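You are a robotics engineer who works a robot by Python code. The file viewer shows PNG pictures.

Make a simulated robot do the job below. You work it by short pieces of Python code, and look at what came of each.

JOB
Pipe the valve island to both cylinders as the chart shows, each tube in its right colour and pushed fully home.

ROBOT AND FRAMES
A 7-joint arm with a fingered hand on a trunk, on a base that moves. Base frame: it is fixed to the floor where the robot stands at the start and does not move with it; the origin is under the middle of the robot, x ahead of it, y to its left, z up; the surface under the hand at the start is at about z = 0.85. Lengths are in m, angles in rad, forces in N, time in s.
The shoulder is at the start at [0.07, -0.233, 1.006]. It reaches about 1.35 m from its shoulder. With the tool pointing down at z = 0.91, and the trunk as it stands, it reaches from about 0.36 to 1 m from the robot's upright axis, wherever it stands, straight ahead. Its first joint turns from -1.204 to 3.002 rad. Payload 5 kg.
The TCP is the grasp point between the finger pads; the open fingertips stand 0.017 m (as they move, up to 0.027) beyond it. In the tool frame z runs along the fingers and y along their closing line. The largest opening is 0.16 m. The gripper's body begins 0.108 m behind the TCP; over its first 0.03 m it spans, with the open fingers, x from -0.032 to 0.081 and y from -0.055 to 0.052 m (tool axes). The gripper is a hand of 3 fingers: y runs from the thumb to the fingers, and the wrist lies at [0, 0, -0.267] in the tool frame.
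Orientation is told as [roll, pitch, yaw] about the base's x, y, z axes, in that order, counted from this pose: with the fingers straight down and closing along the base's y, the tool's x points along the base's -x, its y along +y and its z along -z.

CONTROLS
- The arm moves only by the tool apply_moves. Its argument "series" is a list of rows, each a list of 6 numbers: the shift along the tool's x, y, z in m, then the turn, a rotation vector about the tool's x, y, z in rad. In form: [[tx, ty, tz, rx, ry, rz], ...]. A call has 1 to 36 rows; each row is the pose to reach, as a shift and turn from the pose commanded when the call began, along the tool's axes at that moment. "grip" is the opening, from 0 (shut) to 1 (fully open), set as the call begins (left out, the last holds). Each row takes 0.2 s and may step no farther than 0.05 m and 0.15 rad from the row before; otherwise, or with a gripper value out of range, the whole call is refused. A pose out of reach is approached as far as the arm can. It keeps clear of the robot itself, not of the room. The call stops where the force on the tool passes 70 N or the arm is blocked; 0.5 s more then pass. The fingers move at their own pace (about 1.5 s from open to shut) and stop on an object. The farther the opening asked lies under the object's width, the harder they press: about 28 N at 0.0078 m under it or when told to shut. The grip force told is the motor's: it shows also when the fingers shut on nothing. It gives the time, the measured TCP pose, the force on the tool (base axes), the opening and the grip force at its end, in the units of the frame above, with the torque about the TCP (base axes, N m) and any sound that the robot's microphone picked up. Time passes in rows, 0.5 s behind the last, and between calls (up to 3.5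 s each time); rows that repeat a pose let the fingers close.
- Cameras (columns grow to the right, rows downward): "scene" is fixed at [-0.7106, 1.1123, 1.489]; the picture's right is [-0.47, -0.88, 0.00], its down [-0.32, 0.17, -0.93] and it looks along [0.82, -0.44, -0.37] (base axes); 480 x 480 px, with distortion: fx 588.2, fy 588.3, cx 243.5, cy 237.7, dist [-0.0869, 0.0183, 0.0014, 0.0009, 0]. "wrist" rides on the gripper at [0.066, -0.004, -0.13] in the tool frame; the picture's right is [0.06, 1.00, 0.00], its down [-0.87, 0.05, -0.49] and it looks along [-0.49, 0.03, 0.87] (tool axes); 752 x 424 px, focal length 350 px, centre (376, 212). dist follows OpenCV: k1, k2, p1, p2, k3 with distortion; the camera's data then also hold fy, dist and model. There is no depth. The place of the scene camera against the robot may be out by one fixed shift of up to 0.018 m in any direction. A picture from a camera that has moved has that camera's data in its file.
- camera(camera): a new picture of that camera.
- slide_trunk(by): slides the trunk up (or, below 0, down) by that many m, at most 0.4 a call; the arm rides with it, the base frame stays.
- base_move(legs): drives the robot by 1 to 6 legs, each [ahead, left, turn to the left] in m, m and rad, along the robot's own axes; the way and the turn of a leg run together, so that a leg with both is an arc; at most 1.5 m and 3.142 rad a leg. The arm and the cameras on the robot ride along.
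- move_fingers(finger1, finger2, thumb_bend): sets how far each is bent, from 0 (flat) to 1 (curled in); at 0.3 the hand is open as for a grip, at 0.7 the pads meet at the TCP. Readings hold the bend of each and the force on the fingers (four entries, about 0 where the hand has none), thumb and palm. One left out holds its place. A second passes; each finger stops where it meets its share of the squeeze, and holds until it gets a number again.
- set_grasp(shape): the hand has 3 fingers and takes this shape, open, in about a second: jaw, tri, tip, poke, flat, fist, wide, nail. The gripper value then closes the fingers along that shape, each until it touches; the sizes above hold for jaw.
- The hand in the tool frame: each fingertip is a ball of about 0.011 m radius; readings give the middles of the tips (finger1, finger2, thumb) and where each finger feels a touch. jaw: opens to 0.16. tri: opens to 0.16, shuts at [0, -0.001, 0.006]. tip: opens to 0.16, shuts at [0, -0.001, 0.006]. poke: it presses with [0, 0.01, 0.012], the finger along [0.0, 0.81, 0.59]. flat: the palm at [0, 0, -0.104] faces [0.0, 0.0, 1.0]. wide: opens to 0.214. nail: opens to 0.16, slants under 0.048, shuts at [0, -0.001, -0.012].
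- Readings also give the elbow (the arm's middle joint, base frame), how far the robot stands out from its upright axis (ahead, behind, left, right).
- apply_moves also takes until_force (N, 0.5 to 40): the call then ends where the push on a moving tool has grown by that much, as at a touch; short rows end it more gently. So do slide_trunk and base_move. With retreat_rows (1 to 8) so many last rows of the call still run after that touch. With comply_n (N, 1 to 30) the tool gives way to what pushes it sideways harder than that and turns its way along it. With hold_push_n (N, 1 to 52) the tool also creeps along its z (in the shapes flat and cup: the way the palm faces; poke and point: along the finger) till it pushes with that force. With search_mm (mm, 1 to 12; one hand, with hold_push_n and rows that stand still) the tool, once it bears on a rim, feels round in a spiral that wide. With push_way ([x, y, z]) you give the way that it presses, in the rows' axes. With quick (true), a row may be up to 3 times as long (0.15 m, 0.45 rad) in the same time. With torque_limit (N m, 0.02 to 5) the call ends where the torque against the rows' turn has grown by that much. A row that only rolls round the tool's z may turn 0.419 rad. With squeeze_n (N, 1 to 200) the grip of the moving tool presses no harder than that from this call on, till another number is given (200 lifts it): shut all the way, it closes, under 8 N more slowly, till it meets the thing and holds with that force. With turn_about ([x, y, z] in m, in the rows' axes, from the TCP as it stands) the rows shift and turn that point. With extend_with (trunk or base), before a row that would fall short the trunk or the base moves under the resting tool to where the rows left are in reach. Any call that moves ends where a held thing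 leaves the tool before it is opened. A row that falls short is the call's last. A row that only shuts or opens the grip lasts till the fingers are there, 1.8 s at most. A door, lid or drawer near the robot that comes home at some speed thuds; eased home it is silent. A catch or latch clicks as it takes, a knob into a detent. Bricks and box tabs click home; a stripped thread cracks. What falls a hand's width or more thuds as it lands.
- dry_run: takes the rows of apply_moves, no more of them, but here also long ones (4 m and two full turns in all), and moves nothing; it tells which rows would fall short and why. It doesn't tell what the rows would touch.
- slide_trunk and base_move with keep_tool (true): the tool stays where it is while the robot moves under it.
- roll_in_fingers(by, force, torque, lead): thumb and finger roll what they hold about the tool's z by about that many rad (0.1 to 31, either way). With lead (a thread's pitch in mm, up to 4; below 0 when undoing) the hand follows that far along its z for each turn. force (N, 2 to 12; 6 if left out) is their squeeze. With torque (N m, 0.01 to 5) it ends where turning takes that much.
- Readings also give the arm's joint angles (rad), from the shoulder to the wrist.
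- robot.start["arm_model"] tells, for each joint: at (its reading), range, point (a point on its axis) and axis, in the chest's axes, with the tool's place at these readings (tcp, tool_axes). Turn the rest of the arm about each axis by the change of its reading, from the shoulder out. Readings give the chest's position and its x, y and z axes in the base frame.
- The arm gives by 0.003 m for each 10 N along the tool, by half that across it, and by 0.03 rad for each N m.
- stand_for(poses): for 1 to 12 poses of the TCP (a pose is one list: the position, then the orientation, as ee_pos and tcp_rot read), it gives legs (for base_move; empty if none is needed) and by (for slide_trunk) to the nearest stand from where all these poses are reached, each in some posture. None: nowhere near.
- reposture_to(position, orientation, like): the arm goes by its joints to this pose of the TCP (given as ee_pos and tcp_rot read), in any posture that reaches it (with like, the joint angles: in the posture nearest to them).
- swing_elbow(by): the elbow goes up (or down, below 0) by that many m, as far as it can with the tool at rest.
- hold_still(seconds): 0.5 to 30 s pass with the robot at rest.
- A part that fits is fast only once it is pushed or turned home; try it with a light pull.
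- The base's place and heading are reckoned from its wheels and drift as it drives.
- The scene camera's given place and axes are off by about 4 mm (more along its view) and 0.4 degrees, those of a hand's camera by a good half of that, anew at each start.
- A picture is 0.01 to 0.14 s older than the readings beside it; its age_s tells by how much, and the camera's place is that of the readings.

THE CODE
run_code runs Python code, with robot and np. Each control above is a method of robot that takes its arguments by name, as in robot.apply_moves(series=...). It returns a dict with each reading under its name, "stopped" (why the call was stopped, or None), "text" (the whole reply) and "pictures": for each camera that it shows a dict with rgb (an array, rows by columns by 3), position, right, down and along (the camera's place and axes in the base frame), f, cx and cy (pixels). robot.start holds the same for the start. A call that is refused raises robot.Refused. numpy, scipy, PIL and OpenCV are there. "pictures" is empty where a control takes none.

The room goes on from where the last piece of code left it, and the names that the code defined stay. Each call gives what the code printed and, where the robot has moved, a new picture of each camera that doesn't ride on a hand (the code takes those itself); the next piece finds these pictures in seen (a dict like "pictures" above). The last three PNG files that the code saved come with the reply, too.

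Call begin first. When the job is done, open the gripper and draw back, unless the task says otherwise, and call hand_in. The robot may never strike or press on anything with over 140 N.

Request:
begin()

```text
The code runs in /workdir/runs/start0.
t: 0.0
ee_pos: [0.6743, 0.1643, 1.2428]
tcp_rot: [0.0, 0.001, 0.0]
wrist_force: [-0.9, 0.0, -0.1]
torque: [0.02, -0.03, -0.01]
gripper_width: 0.1599
grasp_force: 0.1
shape: jaw
bend: [0.3, 0.3, 0.3]
finger forces: [0.0, 0.1, 0.1, 0.0, 0.1, 0.0]
fingertips: [[0.0145, 0.0905, 0.0068], [-0.015, 0.0899, 0.0066], [-0.0002, -0.0926, 0.0056]]
joint angles: [2.742, -0.204, -2.316, 1.169, -1.463, 1.408, 0.942]
elbow: [0.306, -0.0944, 1.4997]
trunk travel left (down, up): [-0.396, 0.544]
robot x, y, heading: [0.001, -0.0018, -0.001]
stands out: [0.732, 0.28, 0.286, 0.315]
chest position: [0.0034, -0.0006, 1.0045]
chest axes: [[1.0, 0.0, -0.0034], [0.0, 1.0, 0.0005], [0.0034, -0.0005, 1.0]]
at 0 s; pictures: scene
```

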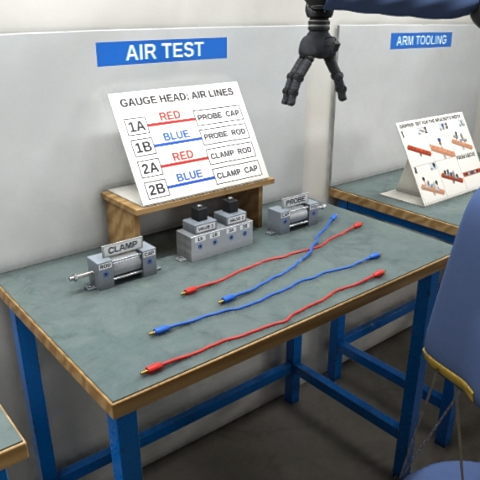

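```python
from PIL import Image
import cv2, json
print(robot.start.keys())
print(robot.start['arm_model'])
r=robot.camera(camera='wrist')
print(r['text'])
p=r['pictures']['wrist']
print({k:v for k,v in p.items() if k!='rgb'})
Image.fromarray(p['rgb']).save('w0.png')
s=robot.camera(camera='scene')['pictures']['scene']
print({k:v for k,v in s.items() if k!='rgb'})
Image.fromarray(s['rgb']).resize((1440,1440),Image.LANCZOS).save('s0.png')
import time
```

```text
dict_keys(['stopped', 'text', 't', 'ee_pos', 'tcp_rot', 'wrist_force', 'torque', 'gripper_width', 'grasp_force', 'shape', 'bend', 'finger forces', 'fingertips', 'joint angles', 'elbow', 'trunk travel left (down, up)', 'robot x, y, heading', 'stands out', 'chest position', 'chest axes', 'pictures', 'arm_model'])
{'at': [2.74226, -0.2042, -2.3164, 1.1685, -1.46241, 1.40831, 0.9423], 'range': [[-1.15192, 2.96706], [-0.40143, 2.56563], [-2.56563, 2.56563], [0.03491, 2.51327], [-1.46608, 1.46608], [-2.00713, 2.00713], [-3.00197, 3.00197]], 'point': [[0.0665, -0.1447, 0.0008], [0.0665, -0.2327, 0.0009], [0.1302, -0.1984, 0.1531], [0.3, -0.0914, 0.4932], [0.5893, 0.2196, 0.5245], [0.6646, 0.1649, 0.5097], [0.665, 0.1649, 0.4547]], 'axis': [[0.0, -1.0, 0.0005], [0.9227, -0.0002, -0.3856], [0.3776, 0.2033, 0.9034], [-0.7309, 0.6644, 0.156], [0.1249, -0.0945, 0.9877], [0.5879, 0.809, 0.003], [0.006, -0.0006, -1.0]], 'slides': [False, False, False, False, False, False, False], 'tcp': [0.6662, 0.1647, 0.243], 'tool_axes': [[-1.0, -0.0001, -0.006], [-0.0001, 1.0, -0.0006], [0.006, -0.0006, -1.0]]}
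taken
{'position': array([0.6101, 0.1587, 1.3735]), 'right': array([-6.220e-02,  9.981e-01, -2.000e-04]), 'down': array([0.8696, 0.0543, 0.4908]), 'along': array([ 0.4899,  0.0304, -0.8712]), 'f': 349.5, 'cx': 376.0, 'cy': 212.0, 'age_s': 0.094}
{'position': array([-0.7106,  1.1123,  1.489 ]), 'right': array([-0.468 , -0.8837,  0.    ]), 'down': array([-0.3245,  0.1718, -0.9301]), 'along': array([ 0.822 , -0.4353, -0.3672]), 'f': 588.2, 'cx': 243.5, 'cy': 237.7, 'fy': 588.3, 'dist': array([-0.0869,  0.0183,  0.0014,  0.0009,  0.    ]), 'model': 'radial', 'age_s': 0.092}
at 0 s; pictures: w0.png, s0.png
```

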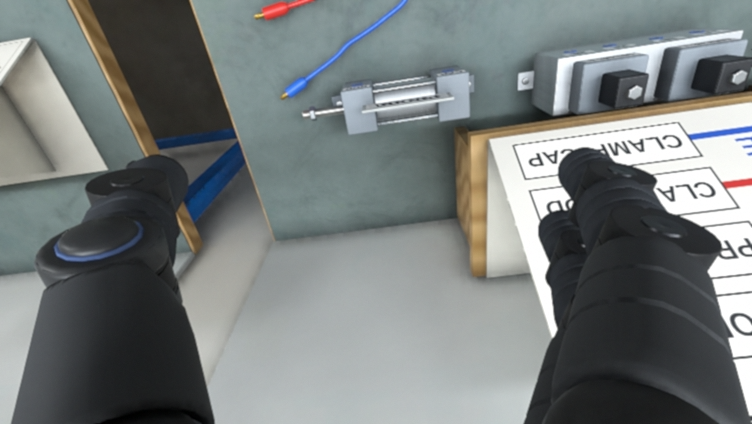

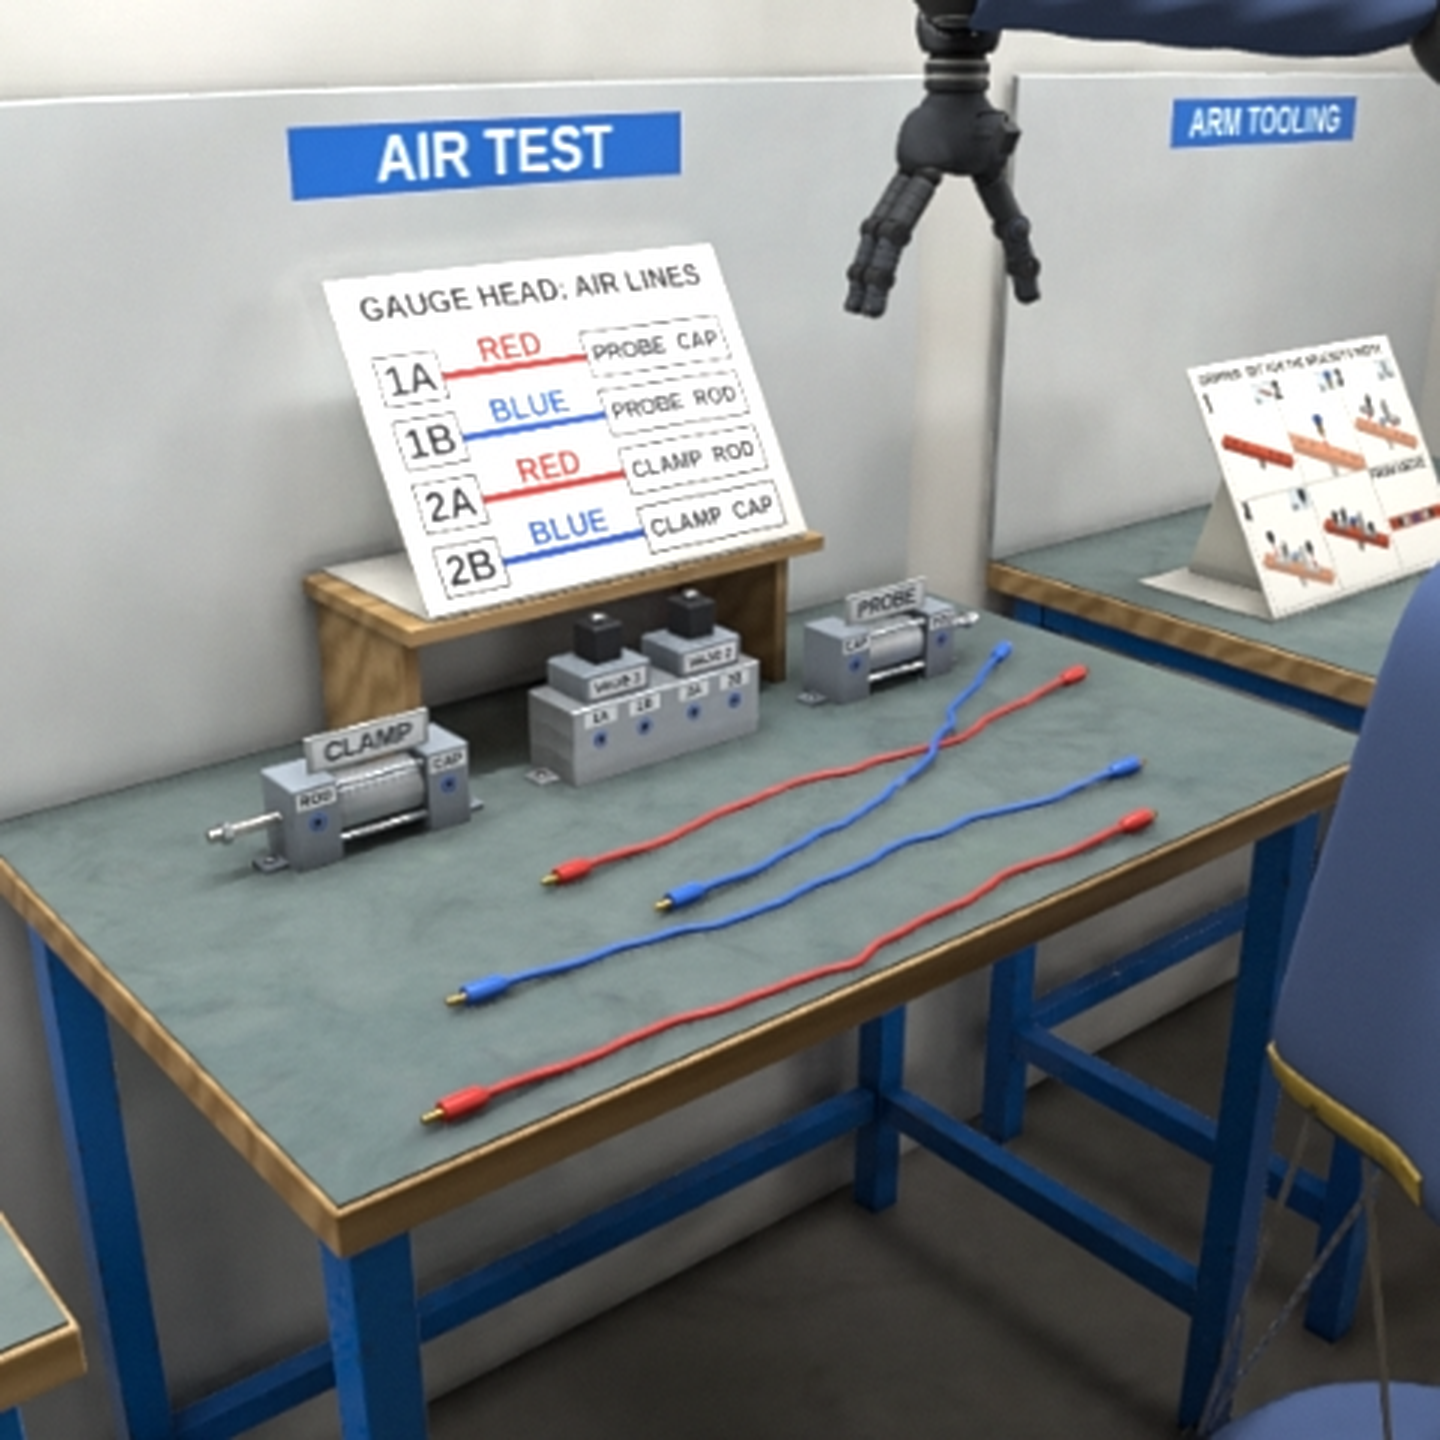

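```python
from scipy.spatial.transform import Rotation as Rot
np.set_printoptions(precision=4,suppress=True,linewidth=150)
R0=np.diag([-1.,1.,-1.])
def rpy2R(rpy): return Rot.from_euler('xyz',rpy).as_matrix()@R0
def R2rpy(R): return Rot.from_matrix(R@R0.T).as_euler('xyz')
def ray(p,u,v):
    if 'dist' in p:
        K=np.array([[p['f'],0,p['cx']],[0,p['fy'],p['cy']],[0,0,1]])
        x,y=cv2.undistortPoints(np.array([[[u,v]]],float),K,np.array(p['dist'],float))[0,0]
    else:
        x,y=(u-p['cx'])/p['f'],(v-p['cy'])/p['f']
    d=x*np.array(p['right'])+y*np.array(p['down'])+np.array(p['along'])
    return np.array(p['position']),d/np.linalg.norm(d)
def onz(p,u,v,z):
    o,d=ray(p,u,v); return o+d*(z-o[2])/d[2]
def proj(p,X):
    X=np.atleast_2d(X)-np.array(p['position'])
    c=np.stack([X@p['right'],X@p['down'],X@p['along']],1)
    if 'dist' in p:
        K=np.array([[p['f'],0,p['cx']],[0,p['fy'],p['cy']],[0,0,1]])
        return cv2.projectPoints(c,np.zeros(3),np.zeros(3),K,np.array(p['dist'],float))[0][:,0]
    return np.stack([p['cx']+p['f']*c[:,0]/c[:,2],p['cy']+p['f']*c[:,1]/c[:,2]],1)
def tri(obs):
    A=np.zeros((3,3));b=np.zeros(3)
    for p,u,v in obs:
        o,d=ray(p,u,v);M=np.eye(3)-np.outer(d,d);A+=M;b+=M@o
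    X=np.linalg.solve(A,b)
    return X,[np.round(proj(p,X)[0]-[u,v],1) for p,u,v in obs]
S0=s;W0=p
for n,(u,v) in dict(corner_nl=(340,1210),corner_fl=(0,850),corner_nr=(1400,745),r1a=(545,881),r1b=(1085,670),b1a=(657,908),b1b=(1010,645),b2a=(448,1001),b2b=(1145,762),r2a=(423,1119),r2b=(1157,814),valve_bl=(577,786),valve_br=(758,732),clamp_l=(300,872),clamp_r=(470,823),probe_l=(843,703),probe_r=(955,668)).items():
    print(n,onz(s,(u+.5)/3-.5,(v+.5)/3-.5,0.85))
print(tri([(s,1010/3,645/3),(p,283,97)]))
print(tri([(s,1085/3,670/3),(p,256,17)]))
```

```text
corner_nl [0.1346 0.9217 0.85  ]
corner_fl [0.7337 1.0404 0.85  ]
corner_nr [ 0.3508 -0.1723  0.85  ]
r1a [0.4695 0.6555 0.85  ]
r1b [ 0.6574 -0.0347  0.85  ]
b1a [0.3866 0.5964 0.85  ]
b1b [ 0.7595 -0.012   0.85  ]
b2a [0.3293 0.7865 0.85  ]
b2b [0.4341 0.0727 0.85  ]
r2a [0.2002 0.8488 0.85  ]
r2b [0.3395 0.1392 0.85  ]
valve_bl [0.6298 0.5589 0.85  ]
valve_br [0.6665 0.3542 0.85  ]
clamp_l [0.5764 0.8254 0.85  ]
clamp_r [0.6006 0.6708 0.85  ]
probe_l [0.6943 0.2418 0.85  ]
probe_r [0.7267 0.0838 0.85  ]
(array([0.7138, 0.0298, 0.8697]), [array([-2.1,  0.1]), array([-4.1, -3. ])])
(array([0.6188, 0.0027, 0.8669]), [array([-1.7,  0.3]), array([-3.8, -2.8])])
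at 0 s; pictures: none, as the robot has not moved
```

```python
last=robot.start
def upd(r):
    global last
    if 'ee_pos' in r: last=r
    return r
def pose(): return np.array(last['ee_pos'],float),rpy2R(last['tcp_rot'])
def brief(r=None):
    r=r or last
    print('t',r.get('t'),'pos',r['ee_pos'],'rot',r['tcp_rot'],'F',r['wrist_force'],'T',r['torque'],'w',r['gripper_width'],'gf',r['grasp_force'],'stop',r['stopped'])
def rows_to(P,R,step=0.04,astep=0.12,frm=None):
    p0,Rc=frm if frm is not None else pose()
    d=Rc.T@(np.array(P)-p0); rv=Rot.from_matrix(Rc.T@R).as_rotvec()
    n=max(1,int(np.ceil(max(np.linalg.norm(d)/step,np.linalg.norm(rv)/astep))))
    return [list(map(float,np.r_[d,rv]*(i+1)/n)) for i in range(n)]
def move(P=None,R=None,step=0.04,astep=0.12,quiet=False,**kw):
    p0,Rc=pose()
    P=p0 if P is None else np.array(P,float); R=Rc if R is None else R
    while True:
        rows=rows_to(P,R,step,astep)
        r=upd(robot.apply_moves(series=rows[:36],**kw))
        if len(rows)<=36 or r['stopped']: break
    if not quiet or r['stopped']: brief(r)
    return r
def cam(name=None,scale=1,flip=True):
    p=robot.camera(camera='wrist')['pictures']['wrist']
    p['pose']=pose()
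    if name:
        im=Image.fromarray(p['rgb'])
        if scale!=1: im=im.resize((int(752*scale),int(424*scale)),Image.LANCZOS)
        im.save(name+'.png')
    return p
for sh in ['tri','tip','nail','jaw']:
    r=upd(robot.set_grasp(shape=sh))
    print(sh,'open',r['fingertips'])
    r=upd(robot.apply_moves(series=[[0]*6]*2,grip=0.1))
    r=upd(robot.apply_moves(series=[[0]*6]*6,grip=0.1))
    print(sh,r['fingertips'],r['gripper_width'],r['bend'], list(r['pictures'].keys()))
    globals()['P_'+sh]=cam()
print(r['text'])
Image.fromarray(np.vstack([np.hstack([P_tri['rgb'],P_tip['rgb']]),np.hstack([P_nail['rgb'],P_jaw['rgb']])])).save('shapes.png')
```

```text
tri open [[0.0145, 0.0905, 0.0068], [-0.015, 0.0899, 0.0066], [-0.0002, -0.0926, 0.0056]]
tri [[0.016, 0.0175, 0.0066], [-0.0144, 0.0175, 0.0069], [-0.0003, -0.0193, 0.0055]] 0.0165 [0.66, 0.66, 0.66] []
tip open [[0.015, 0.088, 0.0078], [-0.0147, 0.0882, 0.0074], [0.0001, -0.0889, 0.0059]]
tip [[0.0151, 0.018, 0.0063], [-0.015, 0.0181, 0.0058], [0.0002, -0.0193, 0.0052]] 0.0153 [0.66, 0.66, 0.66] []
nail open [[0.0147, 0.089, 0.0068], [-0.0149, 0.0891, 0.0068], [0.0003, -0.0896, 0.0056]]
nail [[0.0149, 0.0196, -0.0106], [-0.0149, 0.0194, -0.011], [-0.0001, -0.0198, -0.013]] 0.0157 [0.71, 0.71, 0.57] []
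jaw open [[0.0153, 0.0885, 0.0064], [-0.015, 0.0886, 0.0073], [0.0007, -0.0888, 0.0061]]
jaw [[0.0152, 0.0178, 0.0053], [-0.015, 0.0181, 0.0059], [-0.0002, -0.0201, 0.0047]] 0.0163 [0.66, 0.66, 0.66] []
t: 22.3
ee_pos: [0.6752, 0.1642, 1.2447]
tcp_rot: [0.002, 0.001, 0.0]
wrist_force: [0.5, 0.4, 0.8]
mean force: [-0.07, -0.14, 0.03]
torque: [0.02, 0.01, -0.01]
gripper_width: 0.0163
grasp_force: 0.0
shape: jaw
bend: [0.66, 0.66, 0.66]
finger forces: [0.0, 0.0, 0.1, 0.1, 0.1, 0.1]
fingertips: [[0.0152, 0.0178, 0.0053], [-0.015, 0.0181, 0.0059], [-0.0002, -0.0201, 0.0047]]
joint angles: [2.745, -0.208, -2.323, 1.166, -1.461, 1.417, 0.939]
elbow: [0.3017, -0.0905, 1.4966]
joints allow a turn about the tool's z of: [2.094, -5.061]
trunk travel left (down, up): [-0.396, 0.544]
robot x, y, heading: [0.001, -0.0018, -0.001]
stands out: [0.732, 0.28, 0.286, 0.316]
chest position: [0.0034, -0.0005, 1.0045]
chest axes: [[1.0, 0.0, -0.0034], [0.0, 1.0, 0.0005], [0.0034, -0.0005, 1.0]]
at 22 s; pictures: scene, shapes.png
```

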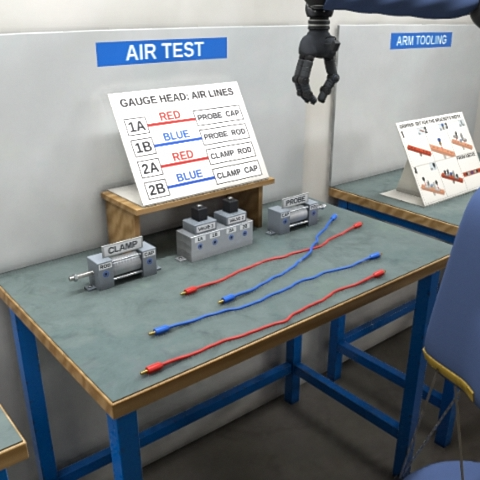

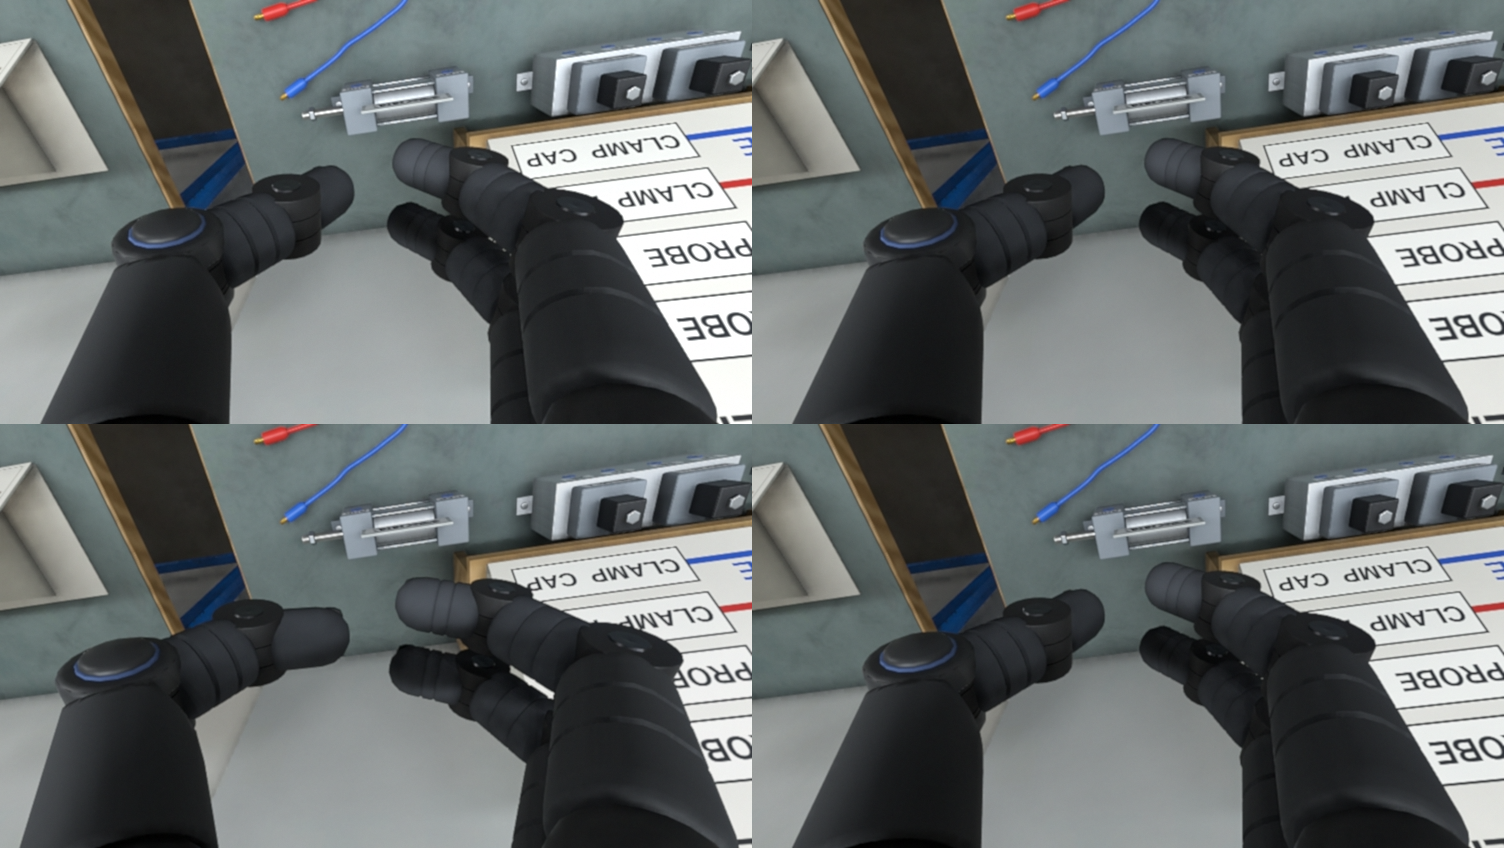

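```python
th=0.195
def Rz(yaw,pitch=0,roll=0): return rpy2R([roll,pitch,yaw])
poses=[[0.56,0.80,0.91,0,0,th],[0.70,0.10,0.91,0,0,th],[0.62,0.5,0.91,0,0,th],
[0.21,0.83,0.87,0,0,th+1.57],[0.34,0.15,0.87,0,0,th-1.57],[0.74,0.0,0.87,0,0,th-1.2],[0.47,0.63,0.87,0,0,th+1.57],[0.33,0.77,0.87,0,0,th+1.57]]
r=robot.stand_for(poses=poses);print(r['text'])
for q in poses:
    print(q, robot.stand_for(poses=[q])['text'])
    rr=robot.dry_run(series=rows_to(q[:3],rpy2R(q[3:]),step=0.1,astep=0.3)); print('   ',rr['text'])
```

```text
legs: [[-0.15, 0.45, 0.0]]
by: 0.0
[0.56, 0.8, 0.91, 0, 0, 0.195] legs: [[0.0, 0.375, 0.0]]
by: 0.0
    would fall short: row 2, 3, 4, 5, 6, 7, 8 (row 2: the arm would meet the robot's body; short by 0.044 m and 0.017 rad; no clear posture reaches the last pose from here; it does with the base 0.0 m ahead and 0.45 to the left; with extend_with the robot looks for a place from which the rows are in reach)
fingertips at the last pose, as now bent (base frame): [[0.54, 0.814, 0.902], [0.57, 0.82, 0.902], [0.562, 0.779, 0.903]]
[0.7, 0.1, 0.91, 0, 0, 0.195] legs: []
by: 0.0
    every row is in reach
fingertips at the last pose, as now bent (base frame): [[0.68, 0.114, 0.904], [0.71, 0.12, 0.904], [0.702, 0.079, 0.905]]
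[0.62, 0.5, 0.91, 0, 0, 0.195] legs: [[0.075, 0.075, 0.0]]
by: 0.0
    would fall short: row 3, 4, 5 (row 3: the arm would meet the robot's body; short by 0.022 m and 0.017 rad; no clear posture reaches the last pose from here; it does with the base 0.071 m ahead and 0.071 to the left; it does with the tool turned by [0.262, 0.052, 0.0] rad about the base axes; with extend_with the robot looks for a place from which the rows are in reach)
fingertips at the last pose, as now bent (base frame): [[0.6, 0.514, 0.903], [0.63, 0.52, 0.903], [0.622, 0.479, 0.904]]
[0.21, 0.83, 0.87, 0, 0, 1.7650000000000001] legs: [[-0.075, 0.15, 0.0], [0.0, 0.0, 0.524]]
by: 0.0
    would fall short: row 3, 4, 5, 6, 7, 8, 9 (row 3: the arm would meet the robot's body; short by 0.05 m and 0.105 rad; no clear posture reaches the last pose from here; it does with the base 0.0 m ahead and 0.45 to the left and the trunk moved by -0.3; with extend_with the robot looks for a place from which the rows are in reach)
fingertips at the last pose, as now bent (base frame): [[0.194, 0.811, 0.862], [0.188, 0.84, 0.862], [0.228, 0.833, 0.863]]
[0.34, 0.15, 0.87, 0, 0, -1.375] legs: []
by: 0.0
    would fall short: row 5, 6 (row 5: joint 5, 7 at its end (1 is at the shoulder); short by 0.065 m and 0.175 rad; another posture of the arm reaches the last pose; with extend_with the robot looks for a place from which the rows are in reach)
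fingertips at the last pose, as now bent (base frame): [[0.353, 0.167, 0.863], [0.359, 0.138, 0.863], [0.319, 0.145, 0.864]]
[0.74, 0.0, 0.87, 0, 0, -1.005] legs: []
by: 0.0
    every row is in reach
fingertips at the last pose, as now bent (base frame): [[0.746, 0.021, 0.864], [0.762, -0.004, 0.864], [0.722, -0.012, 0.865]]
[0.47, 0.63, 0.87, 0, 0, 1.7650000000000001] legs: [[0.0, 0.075, 0.0], [0.0, 0.0, 0.262]]
by: 0.0
    would fall short: row 3, 4, 5, 6, 7 (row 3: the arm would meet the robot's body; short by 0.045 m and 0.122 rad; no clear posture reaches the last pose from here; it does with the base 0.0 m ahead and 0.2 to the left; it does with the tool turned by [0.506, 0.105, 0.0] rad about the base axes; with extend_with the robot looks for a place from which the rows are in reach)
fingertips at the last pose, as now bent (base frame): [[0.454, 0.611, 0.862], [0.448, 0.64, 0.862], [0.488, 0.633, 0.863]]
[0.33, 0.77, 0.87, 0, 0, 1.7650000000000001] legs: [[0.0, 0.225, 0.0], [0.0, 0.0, 0.262]]
by: 0.0
    would fall short: row 3, 4, 5, 6, 7, 8 (row 3: the arm would meet the robot's body; short by 0.074 m and 0.157 rad; no clear posture reaches the last pose from here; it does with the base 0.0 m ahead and 0.45 to the left; with extend_with the robot looks for a place from which the rows are in reach)
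fingertips at the last pose, as now bent (base frame): [[0.314, 0.751, 0.862], [0.308, 0.78, 0.862], [0.348, 0.773, 0.863]]
at 22 s; pictures: scene
```

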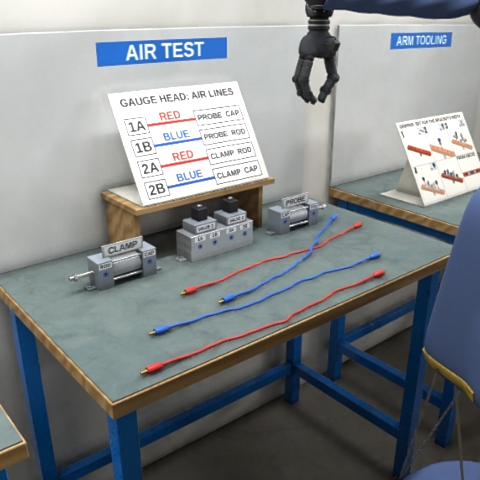

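```python
r=upd(robot.slide_trunk(by=0.2));brief()
move([0.62,0.0,1.35],Rz(0),grip=1.0)
r=upd(robot.base_move(legs=[[-0.08,0,0],[0,0,0.195],[0,0.58,0]]));print(r['text'])
```

```text
t 25.3 pos [0.6732, 0.1632, 1.4435] rot [0.002, 0.001, 0.0] F [-0.2, -0.1, 0.3] T [-0.02, 0.01, -0.04] w 0.0163 gf 0.0 stop None
t 27.4 pos [0.6179, -0.0015, 1.3521] rot [0.002, 0.001, 0.0] F [-0.5, 0.3, 0.4] T [0.01, -0.04, 0.03] w 0.1585 gf 0.0 stop None
t: 32.8
ee_pos: [0.4156, 0.6881, 1.3516]
tcp_rot: [0.003, 0.003, 0.199]
wrist_force: [0.4, -0.1, 0.0]
torque: [0.01, 0.01, 0.0]
gripper_width: 0.1585
grasp_force: 0.1
shape: jaw
bend: [0.3, 0.3, 0.3]
finger forces: [0.1, 0.1, 0.0, 0.0, 0.0, 0.0]
fingertips: [[0.0152, 0.0901, 0.0065], [-0.0146, 0.0914, 0.0062], [0.0007, -0.0918, 0.0041]]
joint angles: [2.728, 0.25, -2.115, 1.738, -1.23, 1.058, 1.356]
elbow: [0.1801, 0.2928, 1.7059]
trunk travel left (down, up): [-0.596, 0.344]
robot x, y, heading: [-0.193, 0.5669, 0.197]
stands out: [0.678, 0.28, 0.28, 0.431]
chest position: [-0.1851, 0.5641, 1.2061]
chest axes: [[0.9802, 0.1981, -0.0033], [-0.1981, 0.9802, 0.0023], [0.0037, -0.0016, 1.0]]
at 33 s; pictures: scene
```

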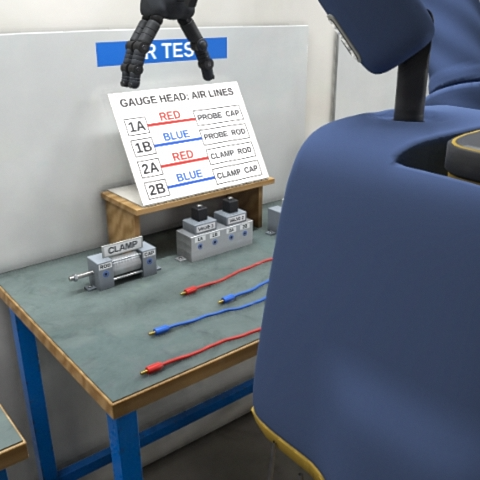

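```python
th=0.195
U=np.array([np.cos(th),np.sin(th),0]);V=np.array([-np.sin(th),np.cos(th),0]);Z=np.array([0,0,1.])
def T(u,v,z): return u*U+v*V+z*Z
def uv(X): X=np.array(X);return np.array([X@U,X@V,X[2]])
def Rt(yaw=0,pitch=0,roll=0): return rpy2R([roll,pitch,yaw+th])
PICS={}
def cam(name=None,scale=1):
    q=robot.camera(camera='wrist')['pictures']['wrist']
    p=dict(rgb=np.ascontiguousarray(q['rgb'][::-1,::-1]),position=np.array(q['position']),right=-np.array(q['right']),down=-np.array(q['down']),along=np.array(q['along']),f=q['f'],cx=375.5,cy=211.5,pose=pose())
    if name:
        PICS[name]=p
        if scale:
            im=Image.fromarray(p['rgb'])
            if scale!=1: im=im.resize((int(752*scale),int(424*scale)),Image.LANCZOS)
            im.save(name+'.png')
    return p
def still(n=2,**kw): return upd(robot.apply_moves(series=[[0]*6]*n,**kw))
def js(): print('q',last['joint angles'],'elbow',uv(last['elbow']),'uv',uv(last['ee_pos']))
print(uv(last['ee_pos']))
for i,v in enumerate([0.6,0.33,0.05]):
    move(T(0.47,v,1.15),Rt(0,0.0));js();cam('o%d'%i,2)
```

```text
[0.5411 0.5945 1.3516]
t 35.0 pos [0.3489, 0.685, 1.1489] rot [0.003, 0.003, 0.199] F [0.6, -0.3, -0.9] T [-0.01, 0.04, 0.01] w 0.1585 gf 0.0 stop None
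q [2.503, 0.354, -1.977, 2.135, -1.042, 0.703, 1.791] elbow [0.3248 0.1966 1.6309] uv [0.475  0.6044 1.1489]
t 36.9 pos [0.3936, 0.4103, 1.1514] rot [0.001, -0.002, 0.193] F [-0.3, 0.2, 0.2] T [-0.01, -0.01, -0.02] w 0.1588 gf 0.2 stop None
q [2.695, 0.787, -2.251, 2.267, -1.264, 0.677, 1.325] elbow [ 0.1992 -0.0173  1.5677] uv [0.4656 0.3263 1.1514]
t 38.9 pos [0.4345, 0.2334, 1.152] rot [-0.007, -0.003, 0.19] F [0.6, 0.8, 0.8] T [0.01, -0.01, 0.02] w 0.1588 gf 0.1 stop None
q [2.885, 0.984, -2.541, 2.15, -1.47, 0.609, 0.869] elbow [ 0.1102 -0.095   1.5148] uv [0.4715 0.1448 1.152 ]
at 39 s; pictures: scene, o0.png, o1.png, o2.png
```

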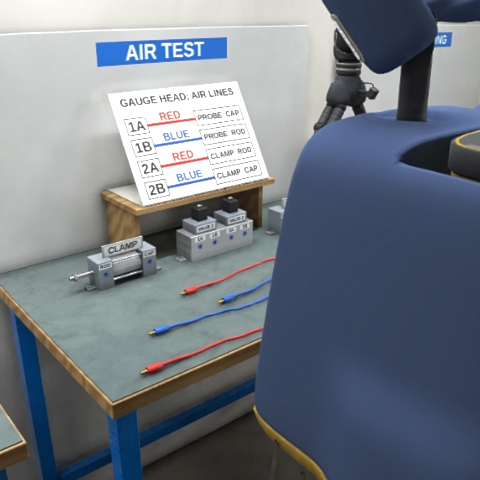

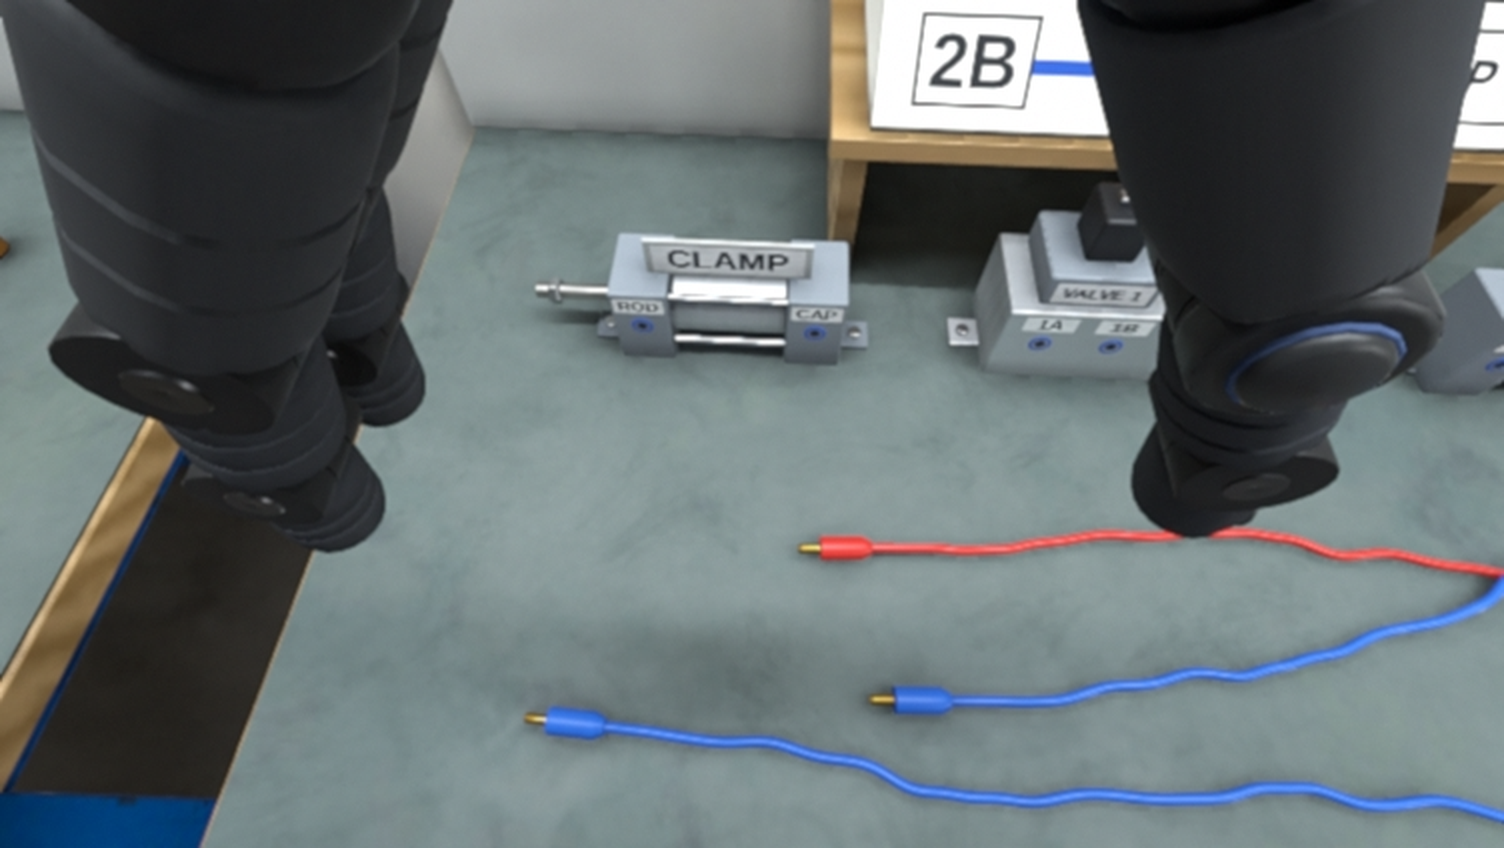

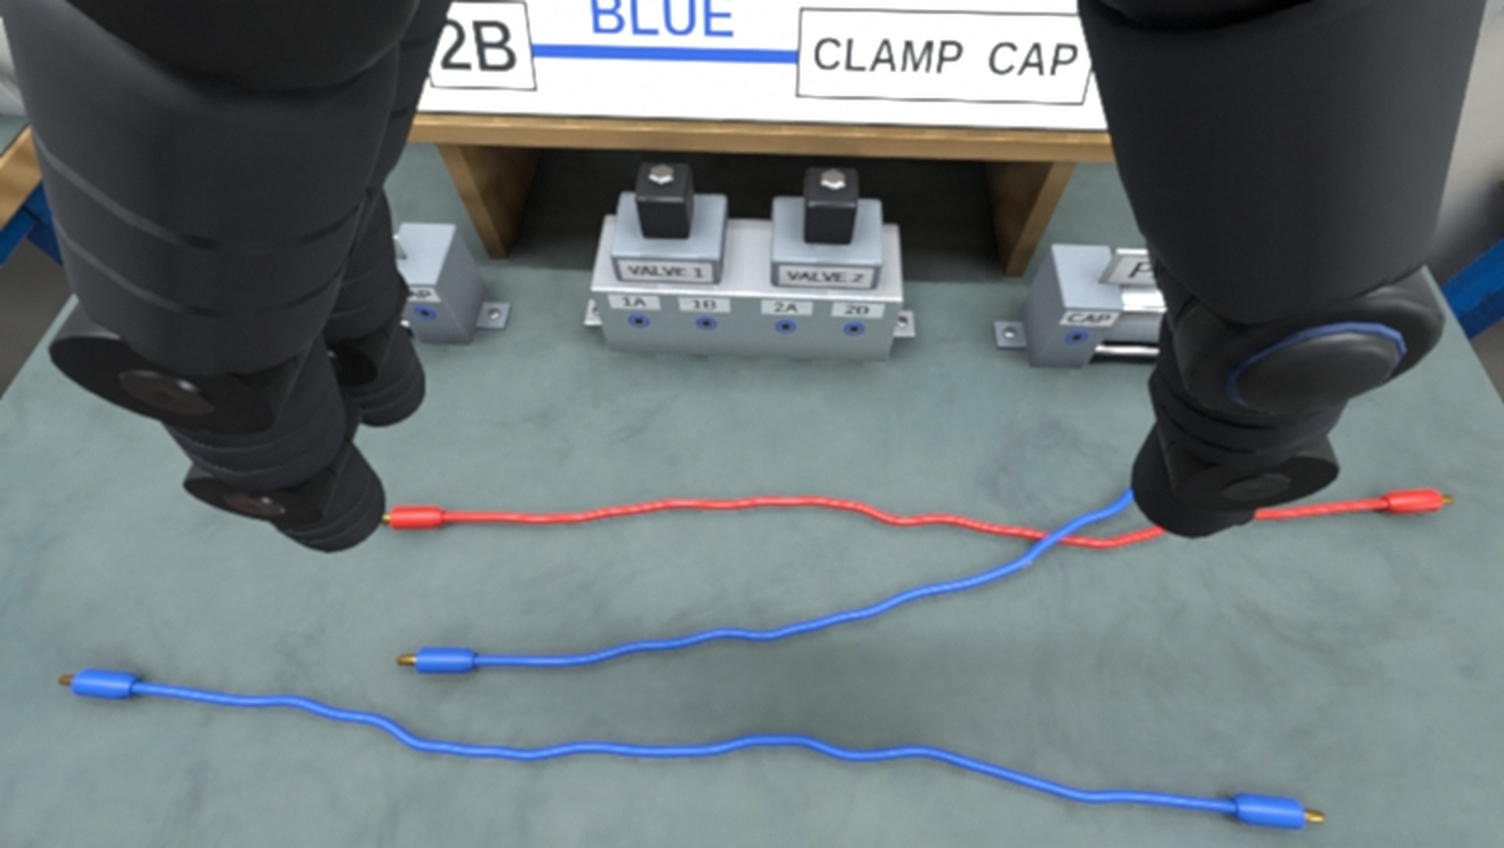

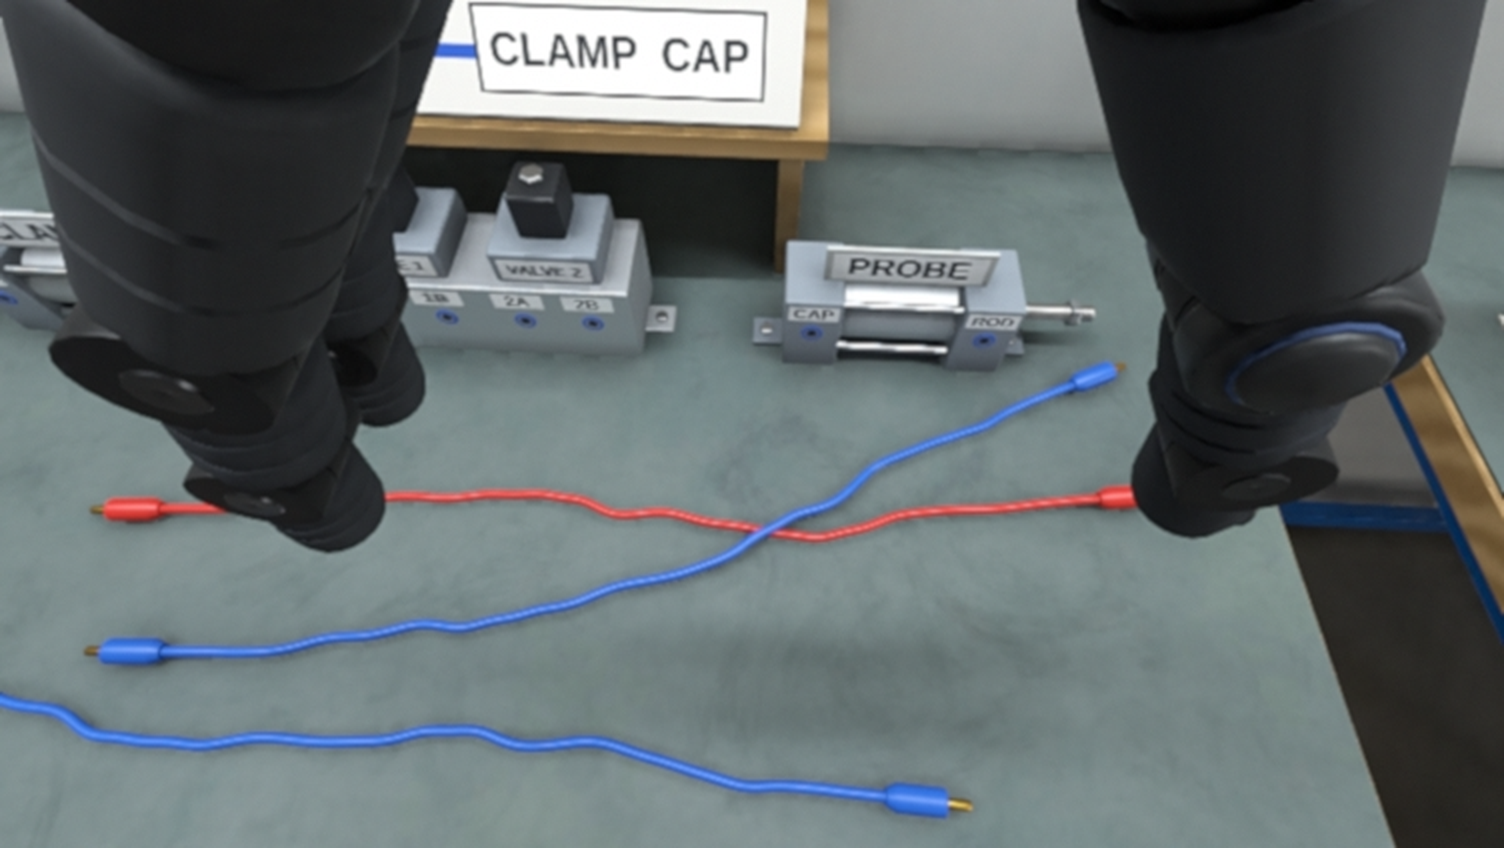

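```python
print(last['text'])
AM=robot.start['arm_model']
qa=np.array(AM['at']);QR=np.array(AM['range']);PT=np.array(AM['point']);AX=np.array(AM['axis']);AX/=np.linalg.norm(AX,axis=1)[:,None]
def fk(q,chest=None,dz=0):
    R=np.eye(3);t=np.zeros(3);pts=[]
    for i in range(7):
        pts.append(R@PT[i]+t)
        Ri=Rot.from_rotvec(AX[i]*(q[i]-qa[i])).as_matrix()
        t=t+R@(PT[i]-Ri@PT[i]);R=R@Ri
    C=np.array(last['chest axes']).T;c=np.array(last['chest position'])+[0,0,dz]
    return C@(R@np.array(AM['tcp'])+t)+c, C@R@np.array(AM['tool_axes']).T,[C@x+c for x in pts]
P,R,pts=fk(last['joint angles']);print(P,R2rpy(R),pts[3],last['elbow'])
from scipy.optimize import least_squares
def ik(P,R,q0,dz=0,w=0.02):
    mid=QR.mean(1);half=(QR[:,1]-QR[:,0])/2
    def f(q):
        p,r,_=fk(q,dz=dz)
        return np.r_[(p-P)*10,Rot.from_matrix(r@R.T).as_rotvec()*3,w*((q-mid)/half)**3]
    s=least_squares(f,np.clip(q0,QR[:,0]+1e-3,QR[:,1]-1e-3),bounds=(QR[:,0],QR[:,1]))
    return s.x,np.linalg.norm(s.fun[:6]),np.min(np.minimum(s.x-QR[:,0],QR[:,1]-s.x))
rng=np.random.default_rng(0)
for dz in [0,0.2]:
  for name,(P,R) in dict(mid=(T(0.68,0.33,0.91),Rt()),right=(T(0.68,-0.04,0.91),Rt()),left=(T(0.68,0.68,0.91),Rt())).items():
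    sols=[]
    for k in range(14):
        q,e,m=ik(P,R,rng.uniform(QR[:,0],QR[:,1]),dz)
        if e<0.01 and not any(np.abs(q-s[0]).max()<0.2 for s in sols): sols.append((q,m))
    print(dz,name)
    for q,m in sols: print('   ',np.round(q,2),round(m,2),uv(fk(q,dz=dz)[2][3]))
o0,o1,o2=PICS['o0'],PICS['o1'],PICS['o2']
def h(p,x,y,s=2): return (p,(x+.5)/s-.5,(y+.5)/s-.5)
for n,o in dict(A1=[h(o0,1039,343),h(o1,638,320)],B1=[h(o0,1110,346),h(o1,706,323),h(o2,446,316)],A2=[h(o1,785,326),h(o2,525,320)],B2=[h(o1,853,329),h(o2,592,323)],CC=[h(o0,814,333),h(o1,424,312)],PC=[h(o1,1076,336),h(o2,811,332)],b1tip=[h(o0,870,699),h(o1,398,659),h(o2,85,651)],b2tip=[h(o1,1324,817),h(o2,972,805)],shelf=[h(o0,830,138),h(o0,830,138)]).items():
    try:
        X,e=tri(o);print(n,uv(X),e)
    except Exception as ex: pass
```

```text
t: 38.9
ee_pos: [0.4345, 0.2334, 1.152]
tcp_rot: [-0.007, -0.003, 0.19]
wrist_force: [0.6, 0.8, 0.8]
torque: [0.01, -0.01, 0.02]
gripper_width: 0.1588
grasp_force: 0.1
shape: jaw
bend: [0.3, 0.3, 0.3]
finger forces: [0.0, 0.1, 0.0, 0.1, 0.0, 0.1]
fingertips: [[0.0145, 0.0896, 0.0054], [-0.0159, 0.0896, 0.0055], [0.0007, -0.0918, 0.0041]]
joint angles: [2.885, 0.984, -2.541, 2.15, -1.47, 0.609, 0.869]
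elbow: [0.1265, -0.0718, 1.5148]
out of reach, approached as far as the arm can: row 5 (row 5: joint 3, 5 at its end (1 is at the shoulder); short by 0.016 m and 0.0 rad)
joints allow a turn about the tool's z of: [2.094, -3.84]
trunk travel left (down, up): [-0.596, 0.344]
robot x, y, heading: [-0.193, 0.5668, 0.197]
stands out: [0.61, 0.28, 0.28, 0.798]
chest position: [-0.1868, 0.5606, 1.205]
chest axes: [[0.9802, 0.1979, -0.0026], [-0.1979, 0.9802, 0.0052], [0.0035, -0.0046, 1.0]]
[0.4298 0.233  1.1556] [-0.0081 -0.0072  0.1938] [ 0.1259 -0.0802  1.5126] [0.1265, -0.0718, 1.5148]
0 mid
    [-0.96  2.54  0.76  1.86 -1.03  0.36  1.15] 0.03 [0.3995 0.0563 1.4554]
    [ 2.08  0.68 -2.19  1.84 -1.19  0.3   1.1 ] 0.27 [0.4049 0.0271 1.4054]
0 right
    [2.06 0.01 2.14 1.57 0.99 0.49 1.56] 0.41 [0.4982 0.3163 1.4496]
    [ 2.13  1.05 -2.3   1.51 -1.36  0.28  0.39] 0.11 [ 0.2639 -0.1199  1.3425]
    [-0.76  2.3   0.29  1.58 -0.96  0.5   0.55] 0.27 [ 0.2821 -0.0593  1.4545]
0 left
    [ 2.01  0.13 -2.08  1.65 -1.09  0.4   1.51] 0.37 [0.508  0.3135 1.4277]
0.2 mid
    [ 1.7   0.7  -2.08  1.75 -1.15  0.03  1.04] 0.32 [0.4446 0.0203 1.4448]
    [ 1.97 -0.4   2.57  1.79  0.69  0.2   1.86] 0.0 [0.4877 0.5557 1.5812]
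0.2 right
    [-1.08  2.3   0.31  1.51 -0.71  0.36  0.63] 0.07 [ 0.3497 -0.0552  1.5534]
    [1.75 0.03 2.15 1.47 1.   0.23 1.63] 0.42 [0.5486 0.3102 1.4824]
    [ 1.66  1.09 -2.01  1.44 -1.22  0.08  0.36] 0.24 [ 0.2866 -0.1264  1.412 ]
0.2 left
    [ 1.69  0.13 -2.06  1.55 -1.1   0.13  1.43] 0.36 [0.5522 0.3158 1.4546]
A1 [0.7013 0.4213 0.8916] [array([-0., -0.]), array([0., 0.])]
B1 [0.7016 0.3733 0.891 ] [array([-0. ,  0.4]), array([-0. ,  0.1]), array([ 0. , -0.6])]
A2 [0.7027 0.3177 0.8895] [array([0. , 0.4]), array([-0. , -0.5])]
B2 [0.7029 0.27   0.8895] [array([0. , 0.3]), array([-0. , -0.3])]
CC [0.7001 0.5745 0.8913] [array([-0. , -0.1]), array([0. , 0.1])]
PC [0.7048 0.1157 0.89  ] [array([-0. ,  0.4]), array([ 0. , -0.4])]
b1tip [0.4693 0.5352 0.8586] [array([-0.1,  0.6]), array([0.1, 0.8]), array([ 0.2, -1.3])]
b2tip [0.4192 0.0219 0.8576] [array([0.1, 0.3]), array([-0. , -0.3])]
shelf [-0.2548  0.641   1.8025] [array([-0., -0.]), array([-0., -0.])]
at 39 s; pictures: none, as the robot has not moved
```

```python
def goto(P,R,tol=0.0007,n=3,**kw):
    r=move(P,R,quiet=True,**kw)
    if r['stopped'] or 'out of reach' in r['text']:
        print('!!',r['stopped'],[l for l in r['text'].split('\n') if 'reach' in l]);brief();return r
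    r=still(2)
    for i in range(n):
        p,Rc=pose()
        if np.linalg.norm(p-P)<tol and Rot.from_matrix(Rc.T@R).magnitude()<0.004: break
        rows=rows_to(P,R); r=upd(robot.apply_moves(series=rows+[rows[-1]]*2))
    return r
def st(): 
    p,R=pose(); print('uvz',uv(p),'rpy',np.array(last['tcp_rot'])-[0,0,th],'F',uv(last.get('mean force',last['wrist_force'])),'w',last['gripper_width'],'gf',last['grasp_force'],'q',last['joint angles'])
goto(T(0.55,0.345,1.05),Rt());st()
goto(T(0.62,0.345,0.95),Rt());st();cam('v0',2)
goto(T(0.60,0.39,0.93),Rt(0,-0.3));st();cam('v1',2)
goto(T(0.60,0.30,0.93),Rt(0,-0.3));st();cam('v2',2)
```

```text
uvz [0.5498 0.3455 1.0491] rpy [-0.007 -0.001  0.005] F [ 0.0906 -0.1606 -0.07  ] w 0.1588 gf 0.1 q [2.457, 0.709, -2.286, 2.159, -1.168, 0.482, 1.307]
uvz [0.6183 0.3444 0.9502] rpy [-0.003  0.001 -0.005] F [ 0.019   0.2511 -0.31  ] w 0.1588 gf 0.1 q [2.192, 0.707, -2.211, 2.018, -1.19, 0.321, 1.232]
uvz [0.6013 0.3907 0.9295] rpy [ 0.    -0.302  0.001] F [-0.0732  0.2489 -0.13  ] w 0.1588 gf 0.1 q [2.178, 0.703, -2.183, 2.253, -1.112, -0.072, 1.464]
uvz [0.5989 0.2989 0.9299] rpy [-0.007 -0.296  0.003] F [0.2792 0.5361 0.5   ] w 0.1588 gf 0.1 q [2.169, 0.906, -2.168, 2.244, -1.187, -0.077, 1.271]
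at 56 s; pictures: scene, v0.png, v1.png, v2.png
```

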